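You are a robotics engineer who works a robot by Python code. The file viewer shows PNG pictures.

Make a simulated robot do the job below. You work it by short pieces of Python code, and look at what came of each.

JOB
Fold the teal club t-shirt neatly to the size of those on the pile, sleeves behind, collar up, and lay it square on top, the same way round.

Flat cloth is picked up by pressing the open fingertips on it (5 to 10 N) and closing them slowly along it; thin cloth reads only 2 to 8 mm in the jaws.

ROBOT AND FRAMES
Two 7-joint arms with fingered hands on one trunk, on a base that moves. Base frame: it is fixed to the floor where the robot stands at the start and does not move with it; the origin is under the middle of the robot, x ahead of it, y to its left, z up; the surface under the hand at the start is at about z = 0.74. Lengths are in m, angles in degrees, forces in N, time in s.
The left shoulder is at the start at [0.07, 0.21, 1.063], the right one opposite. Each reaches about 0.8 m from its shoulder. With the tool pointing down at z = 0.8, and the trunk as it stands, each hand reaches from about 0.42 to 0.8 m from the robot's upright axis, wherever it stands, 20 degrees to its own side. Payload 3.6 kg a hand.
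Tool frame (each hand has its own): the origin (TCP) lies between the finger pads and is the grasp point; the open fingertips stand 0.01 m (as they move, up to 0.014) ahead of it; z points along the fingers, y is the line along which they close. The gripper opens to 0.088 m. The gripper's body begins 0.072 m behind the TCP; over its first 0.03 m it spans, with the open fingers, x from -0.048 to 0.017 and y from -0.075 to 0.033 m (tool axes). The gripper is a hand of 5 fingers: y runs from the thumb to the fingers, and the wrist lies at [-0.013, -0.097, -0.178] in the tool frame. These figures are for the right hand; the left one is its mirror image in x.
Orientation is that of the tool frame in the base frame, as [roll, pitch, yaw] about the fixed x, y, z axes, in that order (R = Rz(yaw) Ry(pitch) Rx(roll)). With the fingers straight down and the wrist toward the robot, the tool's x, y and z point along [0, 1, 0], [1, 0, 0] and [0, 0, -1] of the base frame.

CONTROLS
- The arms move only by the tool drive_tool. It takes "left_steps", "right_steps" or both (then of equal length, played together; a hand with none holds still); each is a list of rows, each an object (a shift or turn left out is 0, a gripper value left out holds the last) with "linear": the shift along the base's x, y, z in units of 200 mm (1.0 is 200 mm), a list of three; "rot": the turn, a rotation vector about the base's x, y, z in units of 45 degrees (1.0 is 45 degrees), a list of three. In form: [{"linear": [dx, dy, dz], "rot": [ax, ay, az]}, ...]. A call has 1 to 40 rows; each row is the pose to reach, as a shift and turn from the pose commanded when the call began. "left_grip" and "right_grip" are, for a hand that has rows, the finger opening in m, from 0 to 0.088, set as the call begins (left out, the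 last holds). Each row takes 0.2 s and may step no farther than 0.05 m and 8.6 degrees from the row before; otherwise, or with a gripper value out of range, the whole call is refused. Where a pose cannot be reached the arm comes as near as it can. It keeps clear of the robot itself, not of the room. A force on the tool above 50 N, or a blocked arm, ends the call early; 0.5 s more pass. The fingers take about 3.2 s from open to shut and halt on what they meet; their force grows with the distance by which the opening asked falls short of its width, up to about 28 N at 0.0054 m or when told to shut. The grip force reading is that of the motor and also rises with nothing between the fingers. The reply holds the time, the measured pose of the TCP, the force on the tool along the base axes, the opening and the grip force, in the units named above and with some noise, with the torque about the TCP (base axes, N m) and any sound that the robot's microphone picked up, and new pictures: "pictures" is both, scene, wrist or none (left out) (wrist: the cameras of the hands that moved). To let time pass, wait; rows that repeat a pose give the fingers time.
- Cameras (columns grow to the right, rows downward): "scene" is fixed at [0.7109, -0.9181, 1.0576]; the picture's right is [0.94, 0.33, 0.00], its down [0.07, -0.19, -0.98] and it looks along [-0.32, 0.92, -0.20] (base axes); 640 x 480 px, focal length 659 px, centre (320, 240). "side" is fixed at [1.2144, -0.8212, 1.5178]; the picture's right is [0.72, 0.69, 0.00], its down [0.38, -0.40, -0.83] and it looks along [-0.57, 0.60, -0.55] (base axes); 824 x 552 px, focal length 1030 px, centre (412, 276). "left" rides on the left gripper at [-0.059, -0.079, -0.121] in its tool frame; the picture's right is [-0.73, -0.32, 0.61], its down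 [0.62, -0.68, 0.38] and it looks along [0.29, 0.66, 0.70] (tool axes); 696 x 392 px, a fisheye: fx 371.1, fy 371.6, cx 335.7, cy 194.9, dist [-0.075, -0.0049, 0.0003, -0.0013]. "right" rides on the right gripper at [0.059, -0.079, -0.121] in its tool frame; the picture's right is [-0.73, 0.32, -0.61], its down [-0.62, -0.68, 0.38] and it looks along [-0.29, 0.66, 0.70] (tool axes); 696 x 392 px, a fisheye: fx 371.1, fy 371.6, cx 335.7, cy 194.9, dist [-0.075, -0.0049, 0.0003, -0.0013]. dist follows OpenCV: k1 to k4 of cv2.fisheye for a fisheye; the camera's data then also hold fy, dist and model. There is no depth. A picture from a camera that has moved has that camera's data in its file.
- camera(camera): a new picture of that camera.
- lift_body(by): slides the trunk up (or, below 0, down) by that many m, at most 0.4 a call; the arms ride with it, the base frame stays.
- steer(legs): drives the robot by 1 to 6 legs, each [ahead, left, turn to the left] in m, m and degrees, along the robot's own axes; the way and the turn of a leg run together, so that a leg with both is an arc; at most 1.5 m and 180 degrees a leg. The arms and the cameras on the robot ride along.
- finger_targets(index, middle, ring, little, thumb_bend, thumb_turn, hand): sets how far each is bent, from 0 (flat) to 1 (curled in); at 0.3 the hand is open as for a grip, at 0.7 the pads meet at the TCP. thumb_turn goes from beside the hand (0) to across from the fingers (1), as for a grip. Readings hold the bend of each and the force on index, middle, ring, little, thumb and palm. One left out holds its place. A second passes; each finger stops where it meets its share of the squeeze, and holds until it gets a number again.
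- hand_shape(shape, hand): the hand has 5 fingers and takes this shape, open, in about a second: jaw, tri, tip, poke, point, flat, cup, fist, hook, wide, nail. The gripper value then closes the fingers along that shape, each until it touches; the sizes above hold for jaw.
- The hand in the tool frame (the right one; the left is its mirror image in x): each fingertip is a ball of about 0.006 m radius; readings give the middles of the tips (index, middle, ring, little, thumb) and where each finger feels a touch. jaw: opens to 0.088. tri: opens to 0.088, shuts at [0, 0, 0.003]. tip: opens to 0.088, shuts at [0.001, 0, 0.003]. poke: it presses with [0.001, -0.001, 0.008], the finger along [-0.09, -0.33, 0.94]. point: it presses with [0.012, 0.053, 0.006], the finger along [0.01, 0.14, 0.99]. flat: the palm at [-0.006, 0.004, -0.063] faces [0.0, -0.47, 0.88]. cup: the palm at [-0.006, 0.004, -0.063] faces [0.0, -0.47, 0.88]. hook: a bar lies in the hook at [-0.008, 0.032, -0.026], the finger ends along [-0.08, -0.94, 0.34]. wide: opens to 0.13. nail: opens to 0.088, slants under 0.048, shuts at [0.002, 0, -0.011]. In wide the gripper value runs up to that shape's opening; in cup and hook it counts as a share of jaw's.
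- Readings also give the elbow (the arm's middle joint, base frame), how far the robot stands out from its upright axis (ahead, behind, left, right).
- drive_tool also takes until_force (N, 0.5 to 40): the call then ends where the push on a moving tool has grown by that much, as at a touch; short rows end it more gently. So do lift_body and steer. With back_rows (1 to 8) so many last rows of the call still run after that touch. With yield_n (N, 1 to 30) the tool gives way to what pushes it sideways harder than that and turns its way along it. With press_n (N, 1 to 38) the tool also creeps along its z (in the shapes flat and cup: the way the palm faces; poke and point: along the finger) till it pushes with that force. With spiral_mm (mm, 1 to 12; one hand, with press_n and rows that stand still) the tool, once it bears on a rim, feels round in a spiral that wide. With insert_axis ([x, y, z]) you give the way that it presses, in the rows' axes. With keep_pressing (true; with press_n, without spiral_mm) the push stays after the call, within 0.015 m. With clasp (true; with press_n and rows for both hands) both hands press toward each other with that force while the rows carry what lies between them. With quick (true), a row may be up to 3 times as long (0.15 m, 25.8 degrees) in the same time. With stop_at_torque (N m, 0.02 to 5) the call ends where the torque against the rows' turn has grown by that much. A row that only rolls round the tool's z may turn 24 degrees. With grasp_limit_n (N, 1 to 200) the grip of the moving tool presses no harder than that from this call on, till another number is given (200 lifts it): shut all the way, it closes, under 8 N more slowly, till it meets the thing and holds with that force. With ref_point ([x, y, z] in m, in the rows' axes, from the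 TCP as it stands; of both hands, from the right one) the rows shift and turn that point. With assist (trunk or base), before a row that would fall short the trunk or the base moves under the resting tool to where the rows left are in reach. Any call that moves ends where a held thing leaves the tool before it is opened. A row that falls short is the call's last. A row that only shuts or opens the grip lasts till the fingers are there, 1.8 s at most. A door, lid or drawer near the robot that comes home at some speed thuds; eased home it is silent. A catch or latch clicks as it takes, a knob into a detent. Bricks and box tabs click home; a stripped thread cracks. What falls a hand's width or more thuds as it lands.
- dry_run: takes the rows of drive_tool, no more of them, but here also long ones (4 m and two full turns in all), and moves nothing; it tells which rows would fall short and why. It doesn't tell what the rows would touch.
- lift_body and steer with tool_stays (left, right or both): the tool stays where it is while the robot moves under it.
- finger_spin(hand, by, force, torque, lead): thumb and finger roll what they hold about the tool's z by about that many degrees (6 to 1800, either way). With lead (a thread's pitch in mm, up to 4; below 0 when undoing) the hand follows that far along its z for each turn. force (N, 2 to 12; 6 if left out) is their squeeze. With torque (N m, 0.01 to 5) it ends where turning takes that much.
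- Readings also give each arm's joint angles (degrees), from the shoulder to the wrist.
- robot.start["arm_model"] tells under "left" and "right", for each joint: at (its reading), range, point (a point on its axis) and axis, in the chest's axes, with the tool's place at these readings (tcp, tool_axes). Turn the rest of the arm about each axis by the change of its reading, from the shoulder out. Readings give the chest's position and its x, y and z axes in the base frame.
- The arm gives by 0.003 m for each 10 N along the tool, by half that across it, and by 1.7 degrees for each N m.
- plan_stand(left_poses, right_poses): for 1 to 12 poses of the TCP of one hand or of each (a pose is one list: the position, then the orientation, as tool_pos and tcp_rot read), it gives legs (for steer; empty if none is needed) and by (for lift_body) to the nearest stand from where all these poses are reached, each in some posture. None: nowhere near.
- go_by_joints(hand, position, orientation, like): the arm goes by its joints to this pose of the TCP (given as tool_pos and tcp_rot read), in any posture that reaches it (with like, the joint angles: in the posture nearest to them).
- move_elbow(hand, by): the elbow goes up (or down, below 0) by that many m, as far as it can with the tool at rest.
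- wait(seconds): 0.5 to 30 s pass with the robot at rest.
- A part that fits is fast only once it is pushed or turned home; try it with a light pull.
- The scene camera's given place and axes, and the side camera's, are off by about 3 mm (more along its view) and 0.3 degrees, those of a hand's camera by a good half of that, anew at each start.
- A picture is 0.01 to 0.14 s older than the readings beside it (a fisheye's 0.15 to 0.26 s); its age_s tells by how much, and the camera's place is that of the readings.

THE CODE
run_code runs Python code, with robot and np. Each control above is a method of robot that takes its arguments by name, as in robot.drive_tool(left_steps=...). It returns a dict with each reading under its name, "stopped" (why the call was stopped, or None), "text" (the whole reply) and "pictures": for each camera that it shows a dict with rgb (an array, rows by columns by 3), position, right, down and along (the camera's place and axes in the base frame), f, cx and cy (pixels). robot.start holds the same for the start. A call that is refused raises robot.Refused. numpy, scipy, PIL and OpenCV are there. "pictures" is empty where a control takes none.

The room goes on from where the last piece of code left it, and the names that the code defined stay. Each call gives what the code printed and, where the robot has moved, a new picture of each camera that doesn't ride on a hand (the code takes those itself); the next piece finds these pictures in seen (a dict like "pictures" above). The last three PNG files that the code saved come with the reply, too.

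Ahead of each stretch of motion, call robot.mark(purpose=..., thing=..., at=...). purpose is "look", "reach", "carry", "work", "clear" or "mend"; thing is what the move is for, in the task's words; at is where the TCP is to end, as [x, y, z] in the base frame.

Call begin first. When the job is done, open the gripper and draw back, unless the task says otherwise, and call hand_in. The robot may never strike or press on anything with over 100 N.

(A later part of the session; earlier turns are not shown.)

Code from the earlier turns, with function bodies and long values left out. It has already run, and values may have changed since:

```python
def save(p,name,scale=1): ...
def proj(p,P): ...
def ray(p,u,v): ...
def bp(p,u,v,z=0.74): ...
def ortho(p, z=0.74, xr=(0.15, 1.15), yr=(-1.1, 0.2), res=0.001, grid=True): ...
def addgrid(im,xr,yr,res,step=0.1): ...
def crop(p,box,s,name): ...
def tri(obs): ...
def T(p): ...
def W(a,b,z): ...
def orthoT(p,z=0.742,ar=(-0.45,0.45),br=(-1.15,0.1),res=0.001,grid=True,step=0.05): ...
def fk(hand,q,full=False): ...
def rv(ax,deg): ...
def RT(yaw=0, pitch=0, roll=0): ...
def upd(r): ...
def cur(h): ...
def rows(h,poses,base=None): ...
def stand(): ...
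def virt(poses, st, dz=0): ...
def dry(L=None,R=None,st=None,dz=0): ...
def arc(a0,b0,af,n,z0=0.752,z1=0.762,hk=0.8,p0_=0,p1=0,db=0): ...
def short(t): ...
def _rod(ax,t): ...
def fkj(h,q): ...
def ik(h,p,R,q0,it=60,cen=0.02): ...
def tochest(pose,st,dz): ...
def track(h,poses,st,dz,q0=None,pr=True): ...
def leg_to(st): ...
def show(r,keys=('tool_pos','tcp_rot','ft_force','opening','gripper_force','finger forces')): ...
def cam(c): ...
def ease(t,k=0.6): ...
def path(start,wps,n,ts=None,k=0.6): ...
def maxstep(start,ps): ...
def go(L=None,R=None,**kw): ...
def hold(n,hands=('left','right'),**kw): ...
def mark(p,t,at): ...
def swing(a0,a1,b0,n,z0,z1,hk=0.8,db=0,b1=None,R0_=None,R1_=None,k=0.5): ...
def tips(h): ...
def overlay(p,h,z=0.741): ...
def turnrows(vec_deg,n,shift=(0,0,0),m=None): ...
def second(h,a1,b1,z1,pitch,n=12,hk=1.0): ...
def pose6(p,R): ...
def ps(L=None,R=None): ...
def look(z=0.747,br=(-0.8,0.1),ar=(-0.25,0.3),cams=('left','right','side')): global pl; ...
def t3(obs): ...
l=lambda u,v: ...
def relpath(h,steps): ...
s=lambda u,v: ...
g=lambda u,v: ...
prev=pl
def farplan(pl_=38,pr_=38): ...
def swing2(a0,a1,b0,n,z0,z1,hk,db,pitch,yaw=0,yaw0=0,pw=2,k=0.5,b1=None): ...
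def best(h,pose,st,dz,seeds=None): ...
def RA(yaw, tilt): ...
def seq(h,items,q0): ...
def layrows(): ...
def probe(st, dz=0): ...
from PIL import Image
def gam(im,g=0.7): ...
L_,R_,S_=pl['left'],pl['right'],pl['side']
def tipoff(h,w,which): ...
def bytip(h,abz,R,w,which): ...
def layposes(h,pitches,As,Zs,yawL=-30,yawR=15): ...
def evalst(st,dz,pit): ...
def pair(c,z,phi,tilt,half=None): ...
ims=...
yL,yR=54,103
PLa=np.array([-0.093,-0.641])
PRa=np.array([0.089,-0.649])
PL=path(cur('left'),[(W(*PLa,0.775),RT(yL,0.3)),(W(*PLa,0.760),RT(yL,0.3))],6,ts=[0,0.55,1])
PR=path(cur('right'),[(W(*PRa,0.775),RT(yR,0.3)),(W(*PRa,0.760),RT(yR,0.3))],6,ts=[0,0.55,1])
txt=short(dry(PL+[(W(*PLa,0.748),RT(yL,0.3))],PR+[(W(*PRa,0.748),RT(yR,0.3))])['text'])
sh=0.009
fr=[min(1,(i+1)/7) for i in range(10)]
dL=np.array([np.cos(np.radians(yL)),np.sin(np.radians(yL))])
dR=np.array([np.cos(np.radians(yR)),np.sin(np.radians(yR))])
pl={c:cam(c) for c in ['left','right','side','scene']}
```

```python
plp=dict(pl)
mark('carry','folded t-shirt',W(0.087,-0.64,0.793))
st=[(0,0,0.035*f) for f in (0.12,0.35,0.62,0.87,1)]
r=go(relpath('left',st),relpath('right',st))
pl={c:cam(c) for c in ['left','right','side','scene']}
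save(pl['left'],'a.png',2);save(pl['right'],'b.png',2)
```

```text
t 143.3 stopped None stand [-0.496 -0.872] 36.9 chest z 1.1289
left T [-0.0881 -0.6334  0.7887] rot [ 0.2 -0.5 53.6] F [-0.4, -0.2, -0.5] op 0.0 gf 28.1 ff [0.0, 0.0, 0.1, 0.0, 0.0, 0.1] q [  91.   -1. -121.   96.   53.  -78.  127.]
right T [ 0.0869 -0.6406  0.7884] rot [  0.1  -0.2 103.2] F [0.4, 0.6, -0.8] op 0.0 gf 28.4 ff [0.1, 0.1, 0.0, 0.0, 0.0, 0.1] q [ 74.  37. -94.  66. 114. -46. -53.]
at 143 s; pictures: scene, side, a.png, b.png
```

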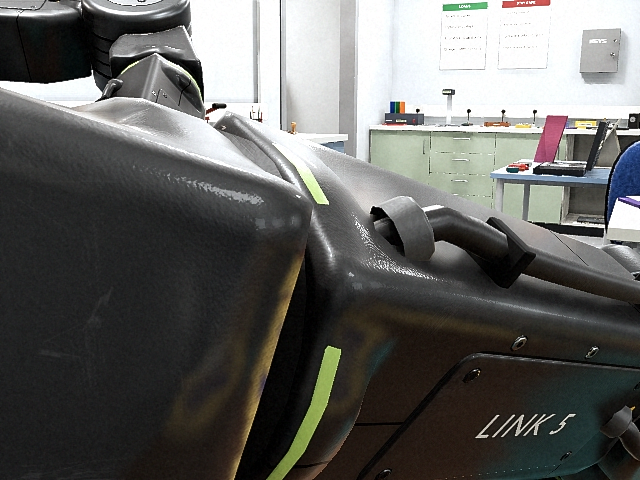

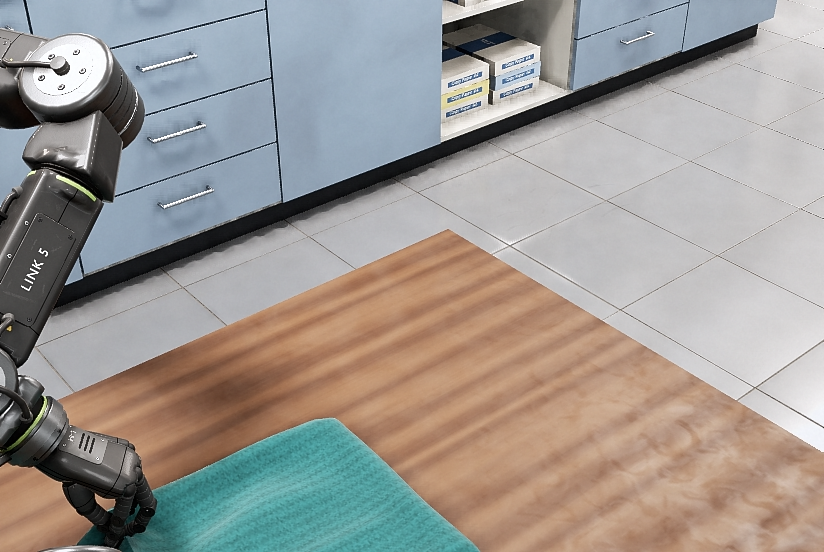

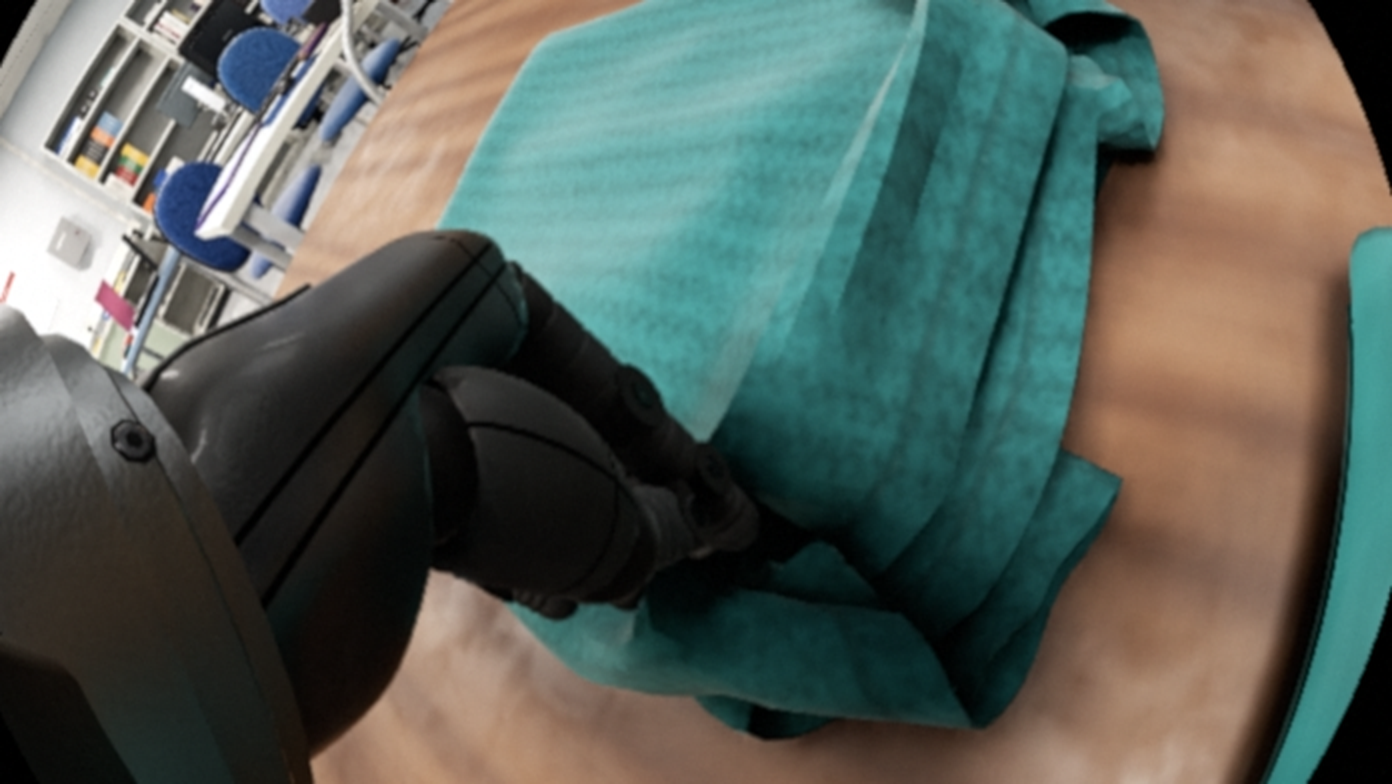

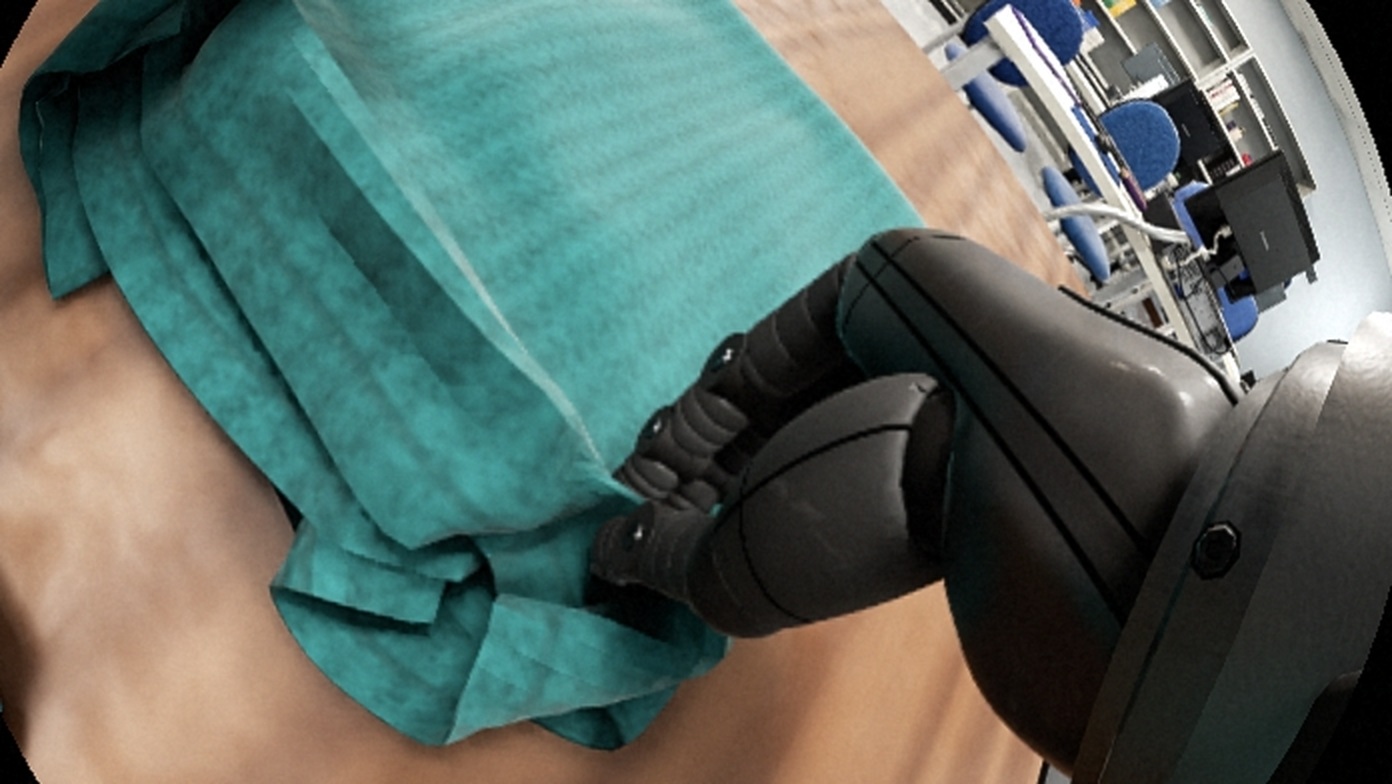

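```python
Lc,Rc=pl['left'],pl['right'];Lp,Rp=plp['left'],plp['right']
print('near flap before',t3([(Lp,1095/2,435/2),(Rp,50/2,220/2)]),'after',t3([(Lc,1120/2,480/2),(Rc,55/2,298/2)]))
print('far flap before',t3([(Lp,1130/2,88/2),(Rp,268/2,527/2)]),'after',t3([(Lc,1155/2,148/2),(Rc,272/2,588/2)]))
print('far shoulder',t3([(Rp,700/2,745/2),(Rc,612/2,750/2)]),T(bp(Rp,350,372,0.743)),T(bp(Rc,306,375,0.743)))
print('near shoulder',t3([(Lp,695/2,728/2),(Lc,765/2,738/2)]),T(bp(Lp,347,364,0.743)),T(bp(Lc,382,369,0.743)))
ims=[orthoT(p,z=0.744,br=(-0.78,-0.53),ar=(-0.2,0.2),res=0.0005,step=0.025) for p in (Lp,Lc,Rp,Rc)]
Image.fromarray(gam(np.hstack(ims),0.75)).save('a.png')
Image.fromarray(gam(Lc['rgb'],0.55)[200:392,240:580]).resize((1700,960),Image.LANCZOS).save('b.png')
Image.fromarray(gam(Rc['rgb'],0.7)[200:392,110:400]).resize((1450,960),Image.LANCZOS).save('c.png')
```

```text
near flap before (array([-0.0463, -0.7054,  0.7466]), array([0.0006, 0.0006])) after (array([-0.0452, -0.7073,  0.7483]), array([0.0004, 0.0004]))
far flap before (array([ 0.0359, -0.7011,  0.7515]), array([0.0019, 0.0019])) after (array([ 0.0436, -0.7021,  0.7535]), array([0.0013, 0.0013]))
far shoulder (array([ 0.1196, -0.674 ,  0.7677]), array([0.0007, 0.0007])) [ 0.135  -0.6603  0.743 ] [ 0.1327 -0.6646  0.743 ]
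near shoulder (array([-0.1337, -0.6368,  0.7283]), array([0.001, 0.001])) [-0.1284 -0.6459  0.743 ] [-0.131  -0.6446  0.743 ]
at 143 s; pictures: a.png, b.png, c.png
```

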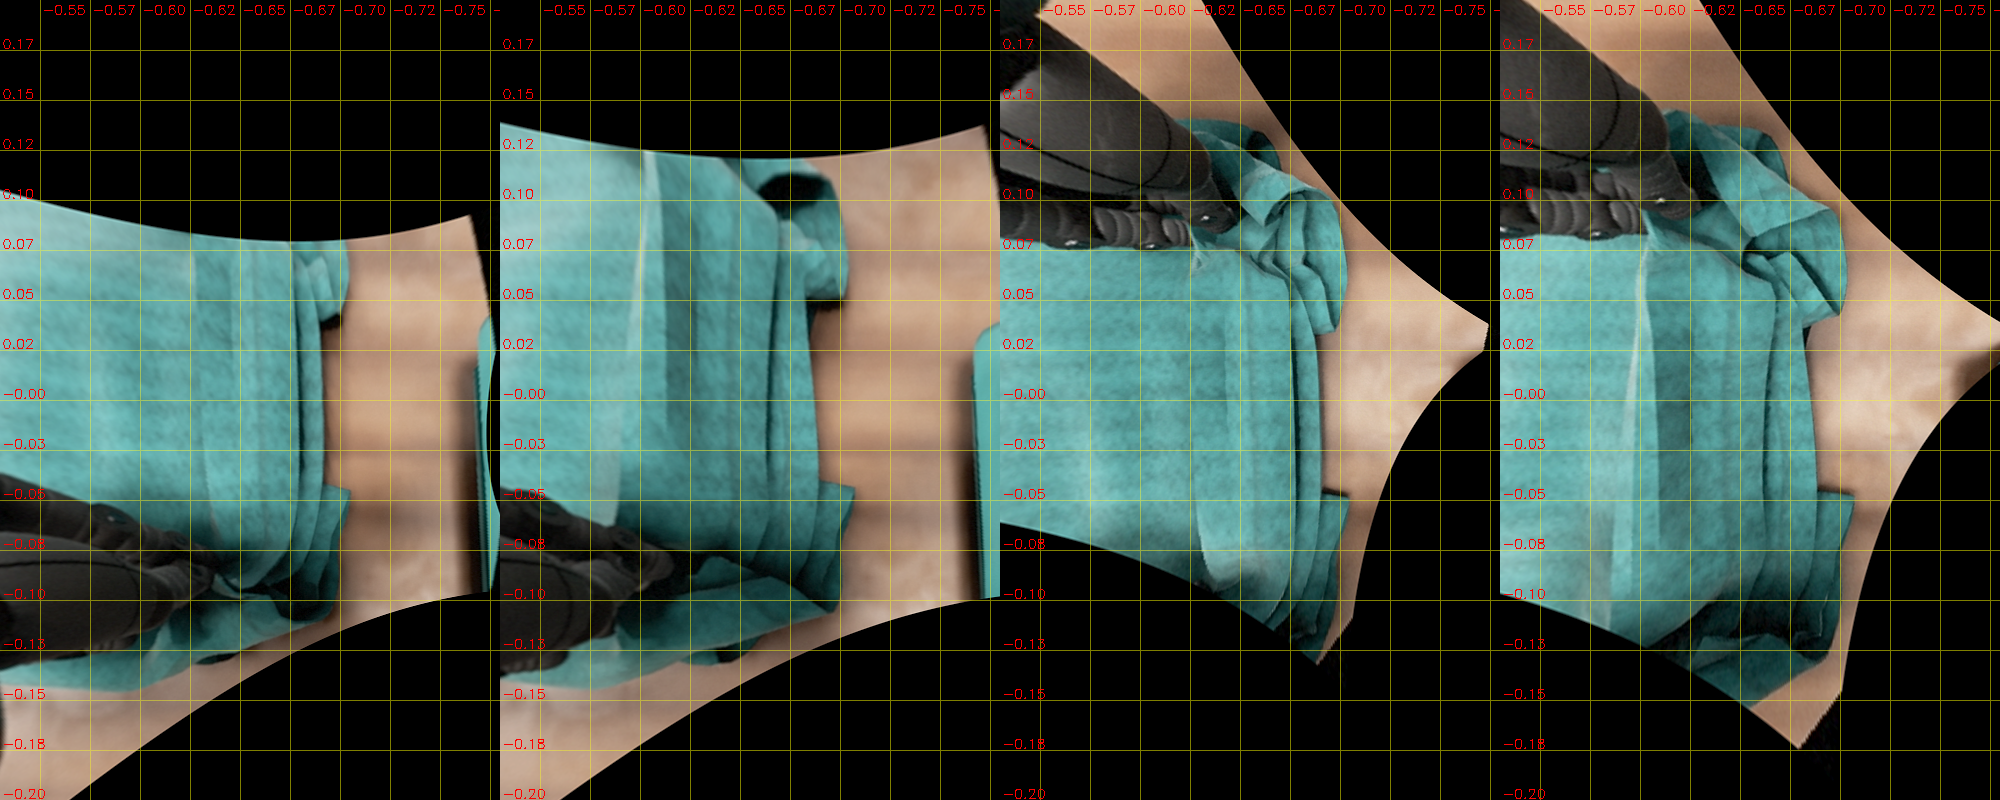

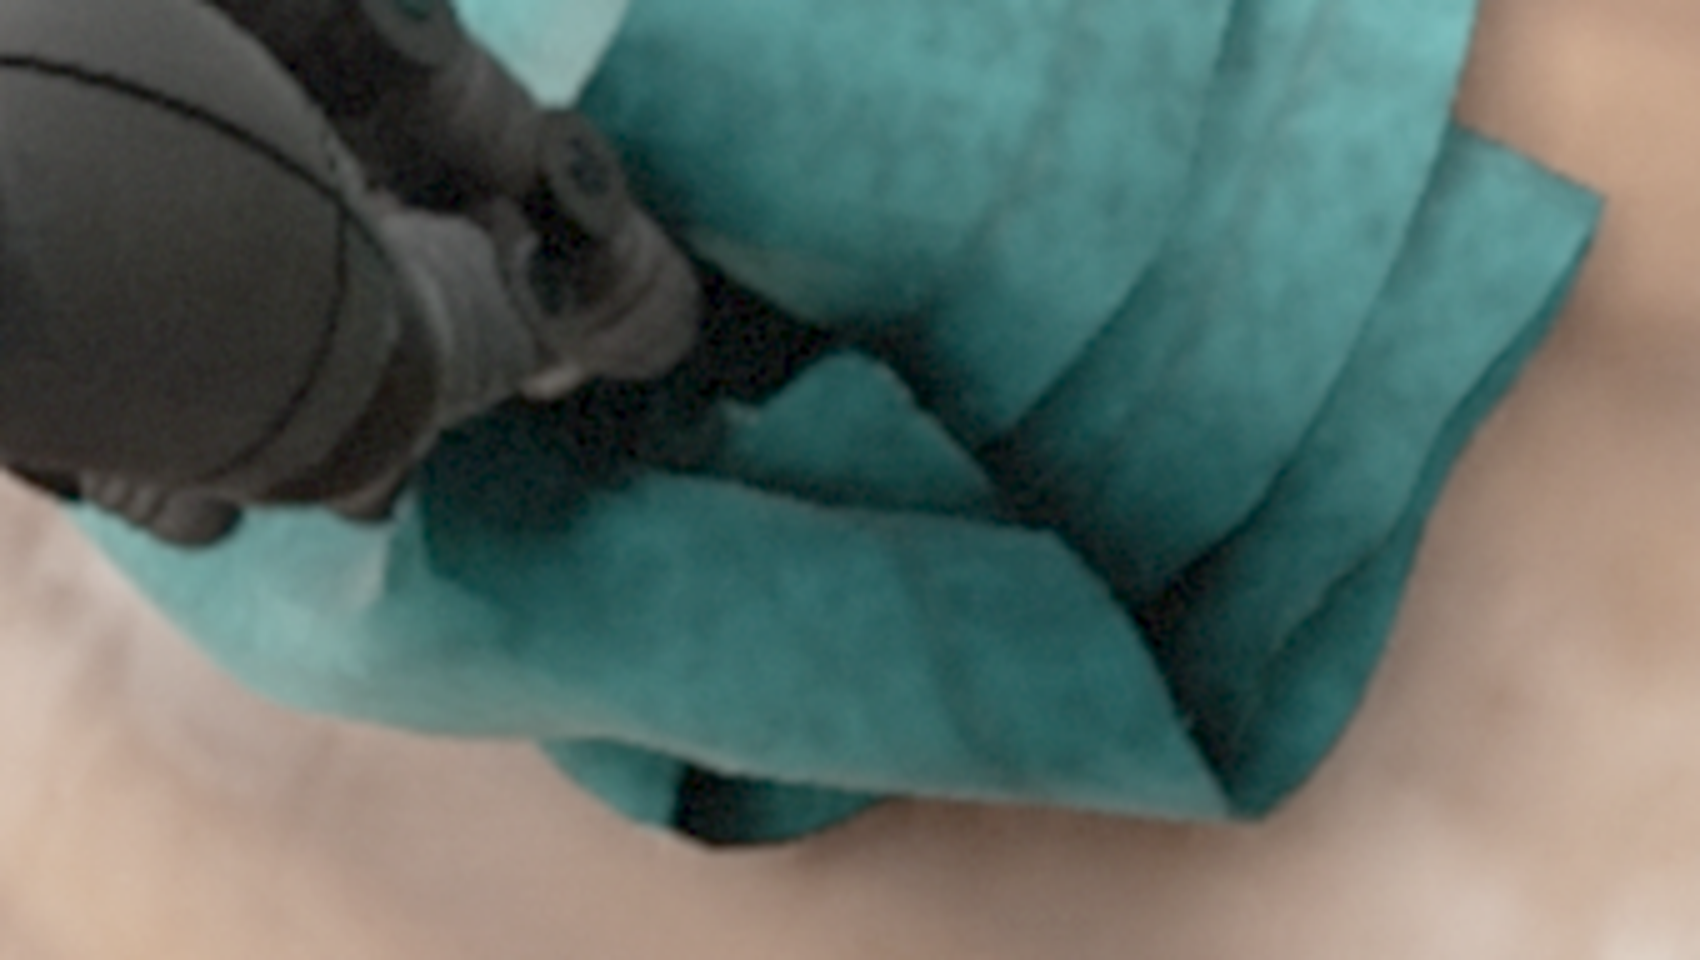

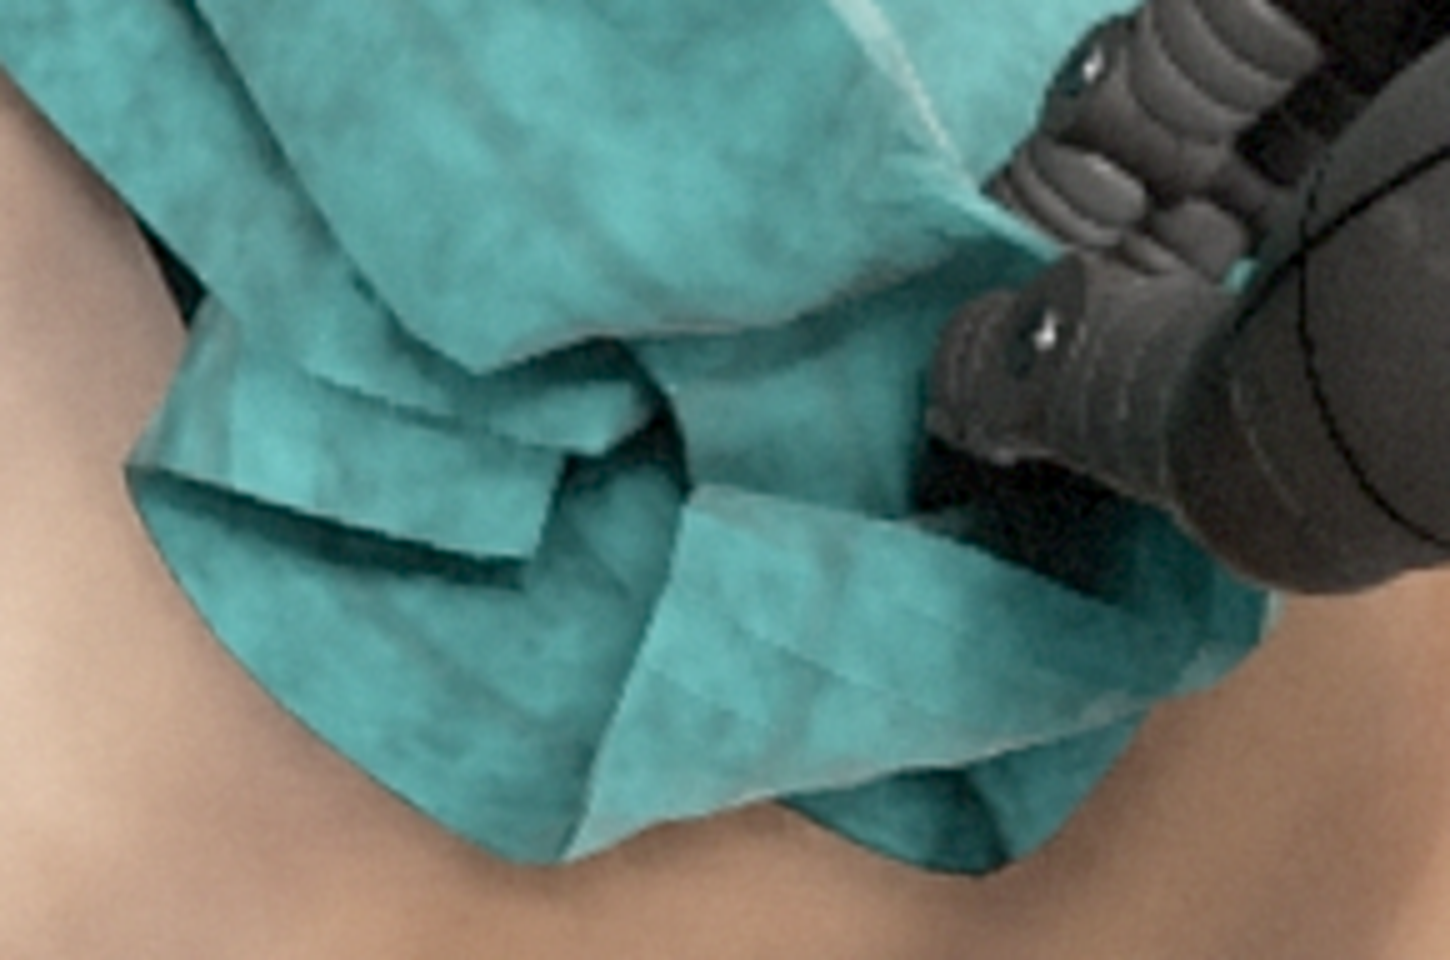

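```python
fr=(0.08,0.25,0.45,0.65,0.83,0.95,1)
mark('mend','hem of the t-shirt',W(0.09,-0.60,0.785))
r=go(relpath('left',[(-0.003*f,0.04*f,-0.003*f) for f in fr]),relpath('right',[(0.003*f,0.04*f,-0.003*f) for f in fr]))
pl={c:cam(c) for c in ['left','right','side','scene']}
save(pl['left'],'a.png',2);save(pl['right'],'b.png',2)
def orth2(z=0.746,br=(-0.78,-0.48),ar=(-0.2,0.2),name='c.png',g=0.75):
    Image.fromarray(gam(np.hstack([orthoT(pl[c],z=z,br=br,ar=ar,res=0.0005,step=0.02) for c in ('left','right')]),g)).save(name)
orth2()
```

```text
t 145.1 stopped None stand [-0.496 -0.872] 36.9 chest z 1.1289
left T [-0.0907 -0.5941  0.7858] rot [ 0.2 -0.5 53.6] F [0.3, -1.0, 0.5] op 0.0 gf 27.9 ff [0.0, 0.1, 0.0, 0.0, 0.0, 0.1] q [  92.    4. -123.   97.   51.  -75.  125.]
right T [ 0.0899 -0.5999  0.7857] rot [  0.2  -0.2 103.1] F [-0.4, -0.5, 0.2] op 0.0 gf 27.8 ff [0.1, 0.0, 0.1, 0.0, 0.0, 0.1] q [ 74.  28. -92.  54. 115. -48. -55.]
at 145 s; pictures: scene, side, a.png, b.png, c.png
```

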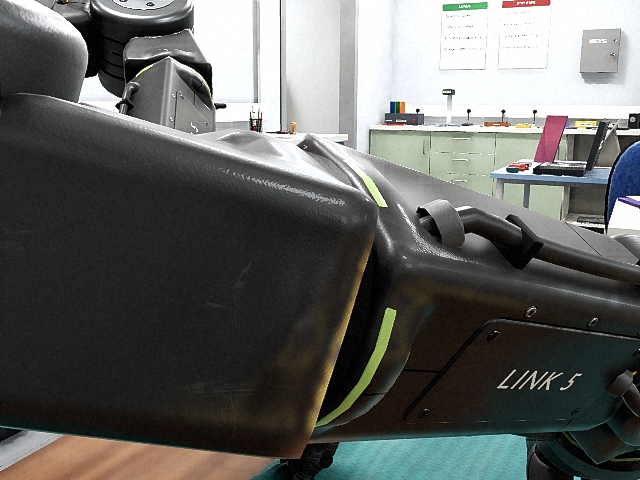

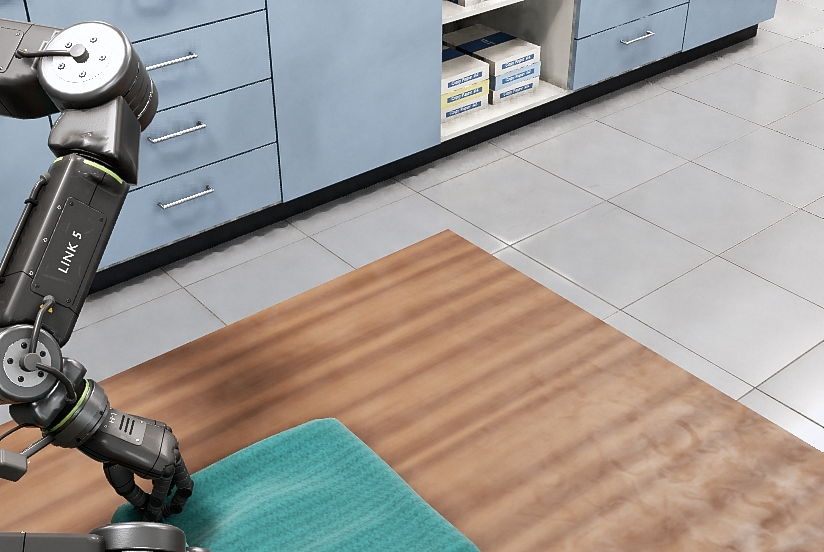

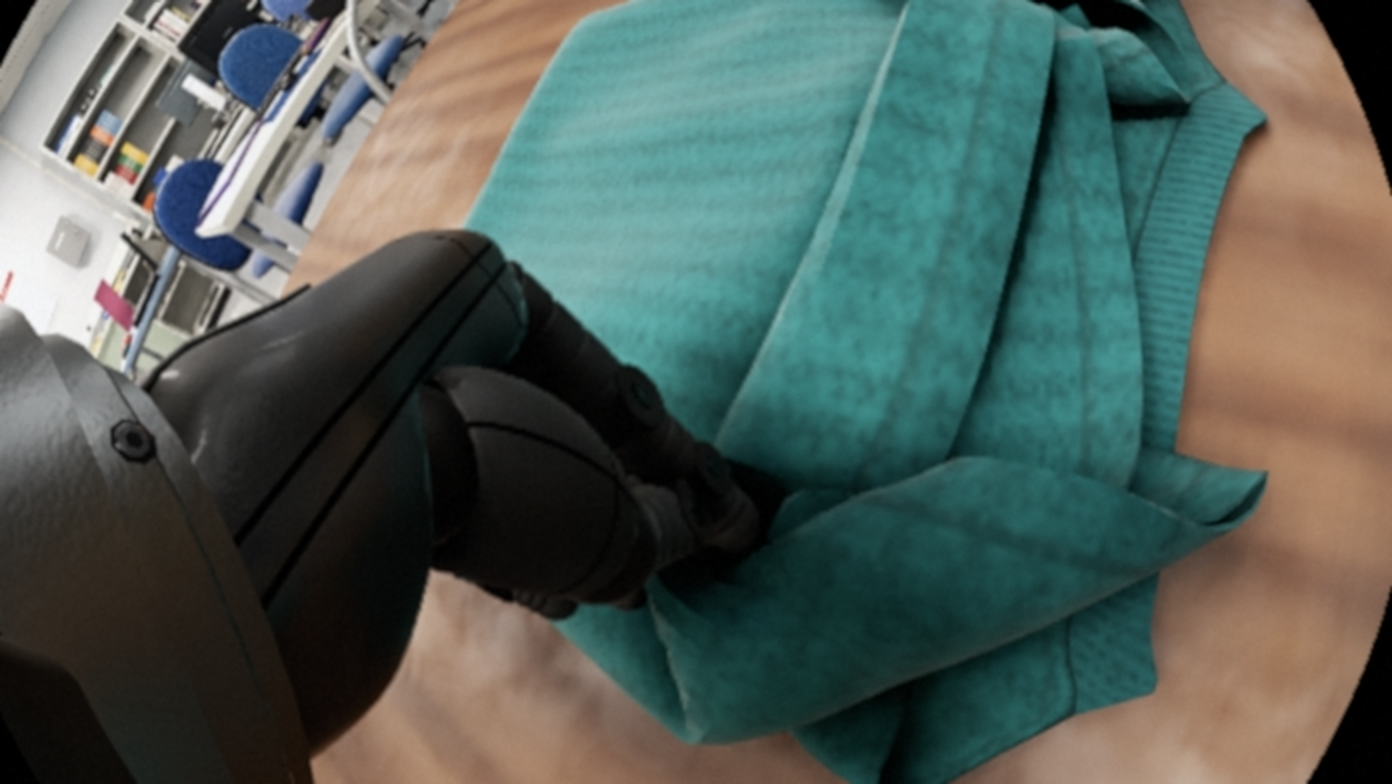

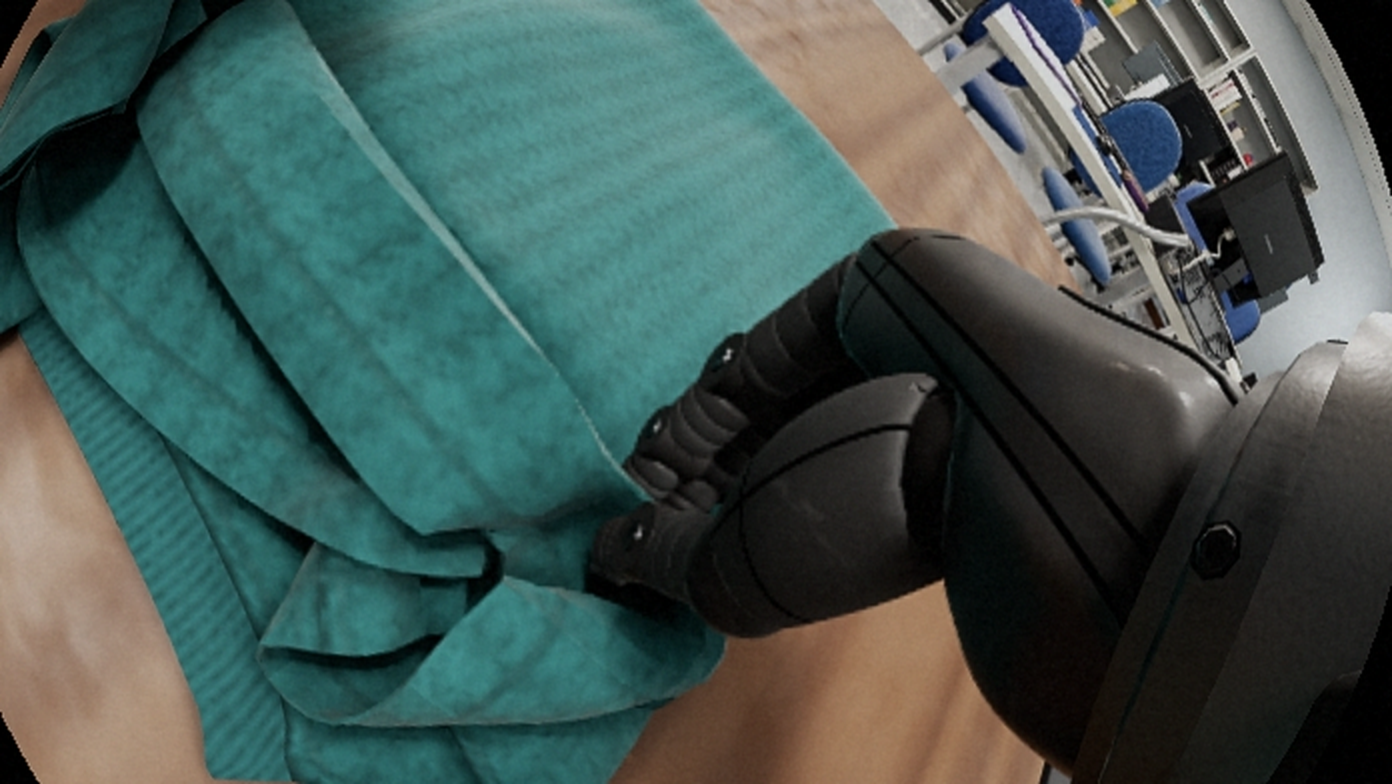

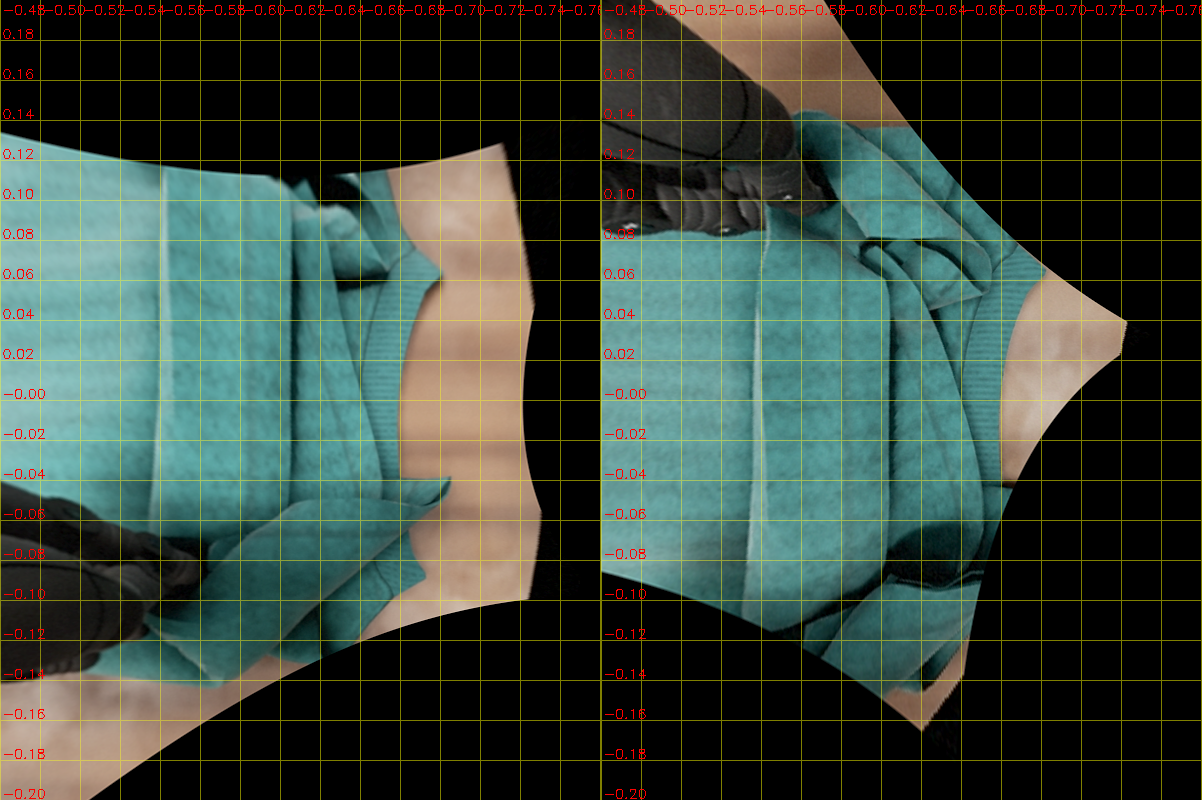

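```python
RL0,RR0=cur('left')[1],cur('right')[1]
PL=path(cur('left'),[(W(-0.0895,-0.626,0.783),RL0),(W(-0.089,-0.638,0.772),RL0),(W(-0.089,-0.637,0.760),RL0)],9)
PR=path(cur('right'),[(W(0.0885,-0.632,0.783),RR0),(W(0.088,-0.644,0.772),RR0),(W(0.088,-0.643,0.760),RR0)],9)
mark('mend','hem of the t-shirt',PR[-1][0])
r=go(PL,PR)
pl={c:cam(c) for c in ['left','right','side','scene']}
save(pl['left'],'a.png',2);save(pl['right'],'b.png',2)
orth2()
```

```text
t 147.3 stopped None stand [-0.496 -0.872] 36.9 chest z 1.1286
left T [-0.0897 -0.6364  0.7605] rot [ 0.2 -0.5 53.7] F [0.1, -0.1, 1.5] op 0.0 gf 27.6 ff [0.0, 0.1, 0.1, 0.0, 0.0, 0.0] q [  85.   -1. -120.   93.   48.  -80.  126.]
right T [ 0.0875 -0.6434  0.7614] rot [  0.1  -0.2 103.2] F [-0.6, 0.3, 3.7] op 0.0 gf 28.2 ff [0.0, 0.0, 0.1, 0.1, 0.1, 0.0] q [ 70.  36. -91.  62. 114. -45. -56.]
at 147 s; pictures: scene, side, a.png, b.png, c.png
```

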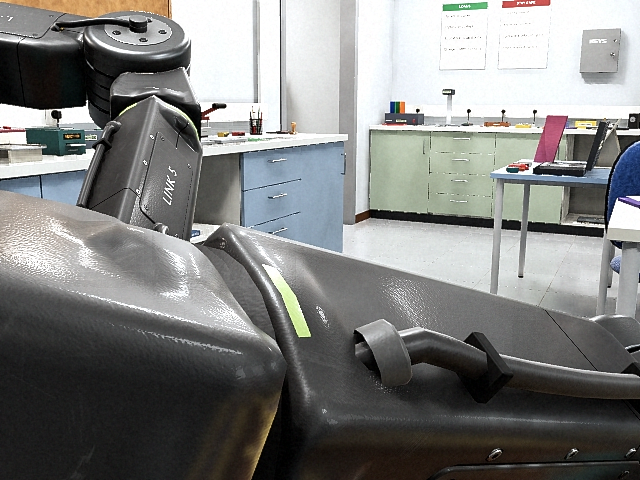

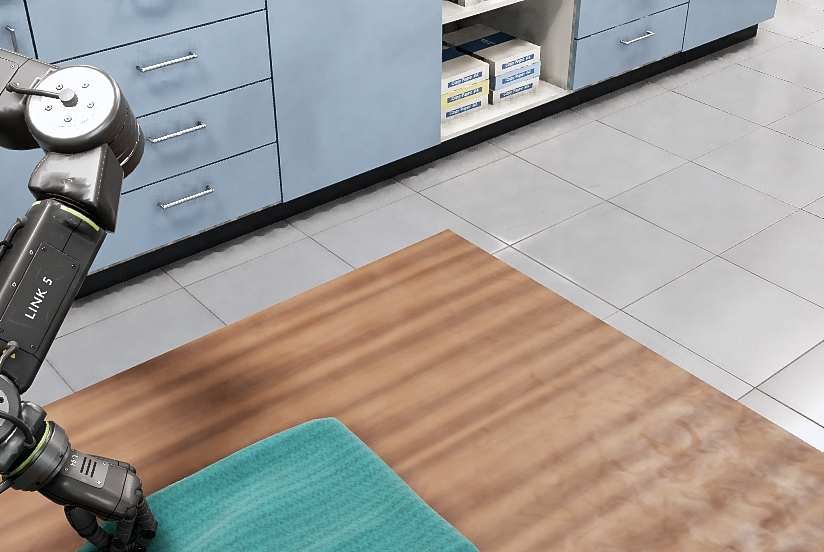

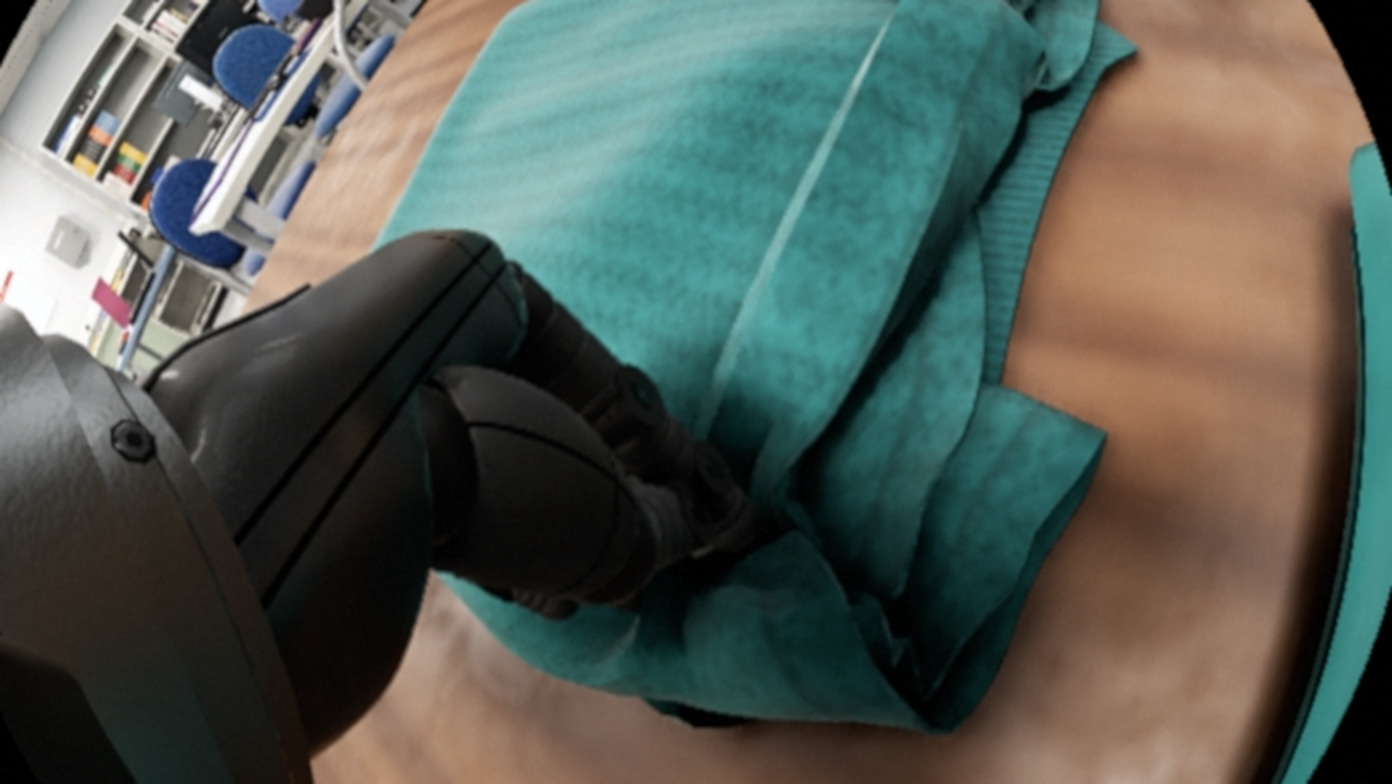

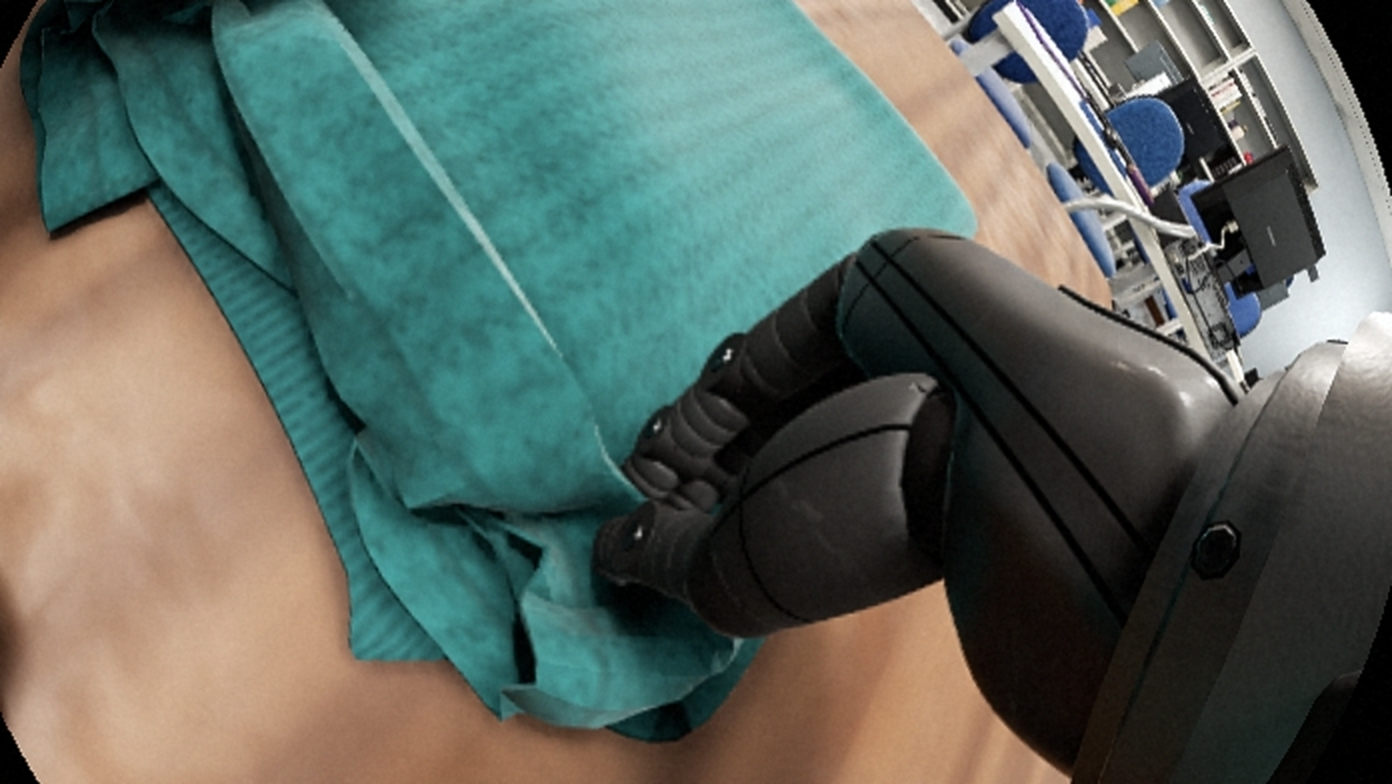

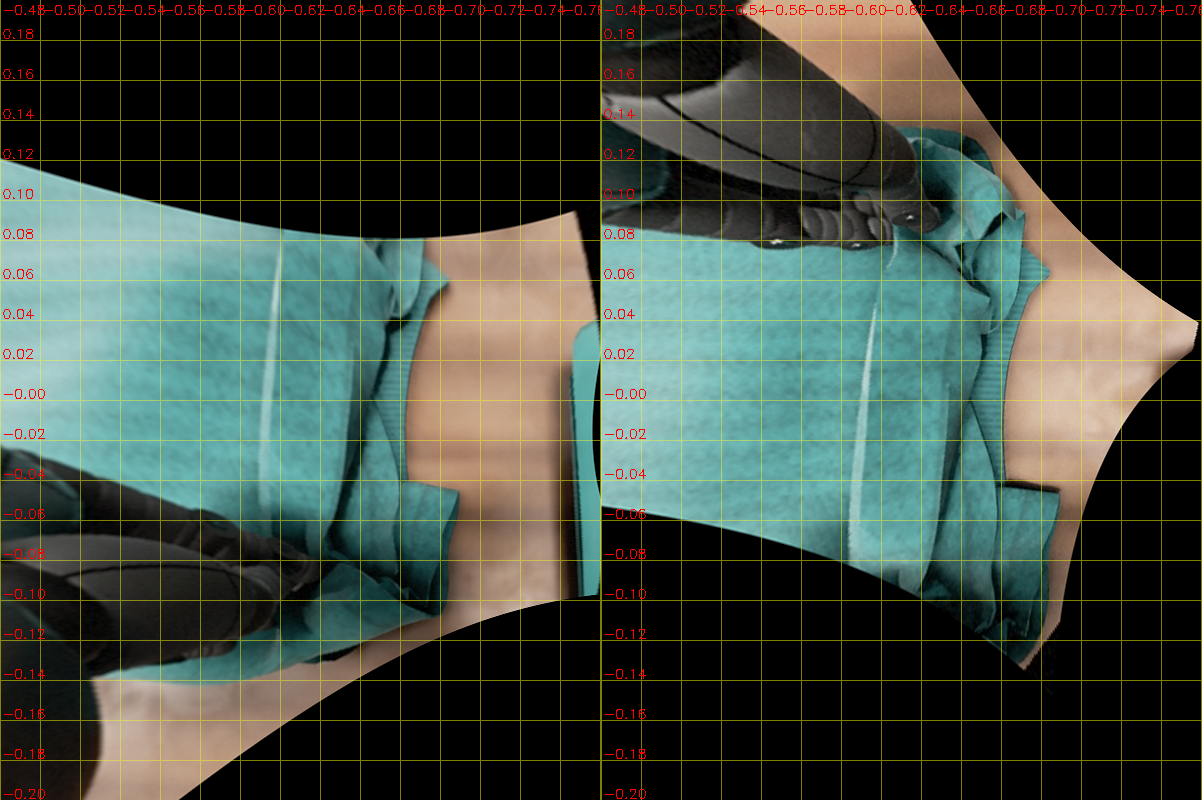

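```python
wo=0.066
fr=[min(1,(i+1)/12) for i in range(13)]
zz=[0,0,0,0,0,0,0,0.001,0.002,0.003,0.004,0.005,0.005]
r=go(relpath('left',[(*(-dL*0.027*f),z) for f,z in zip(fr,zz)]),relpath('right',[(*(-dR*0.028*f),z) for f,z in zip(fr,zz)]),left_grip=wo,right_grip=wo)
pl={c:cam(c) for c in ['left','right','side','scene']}
for h in ['left','right']:
    print(h,[T(t).round(3).tolist() for t in tips(h)])
save(pl['left'],'a.png',2);save(pl['right'],'b.png',2)
orth2()
```

```text
t 150.6 stopped None stand [-0.496 -0.872] 36.9 chest z 1.1308
left T [-0.1049 -0.6581  0.7642] rot [ 0.2 -0.5 53.6] F [0.1, 0.4, 0.0] op 0.0281 gf 0.8 ff [0.0, 0.0, 0.0, 0.0, 0.1, 0.1] q [  87.   -4. -122.   96.   50.  -81.  132.]
right T [ 0.094  -0.6708  0.7651] rot [  0.1  -0.2 103.2] F [-0.3, 1.1, 0.2] op 0.0314 gf 0.3 ff [0.0, 0.0, 0.0, 0.0, 0.1, 0.0] q [ 71.  40. -93.  66. 115. -45. -58.]
left [[-0.089, -0.645, 0.761], [-0.1, -0.637, 0.761], [-0.115, -0.633, 0.765], [-0.125, -0.624, 0.774], [-0.118, -0.675, 0.761]]
right [[0.084, -0.651, 0.763], [0.097, -0.647, 0.762], [0.112, -0.651, 0.765], [0.125, -0.645, 0.775], [0.099, -0.692, 0.763]]
at 151 s; pictures: scene, side, a.png, b.png, c.png
```

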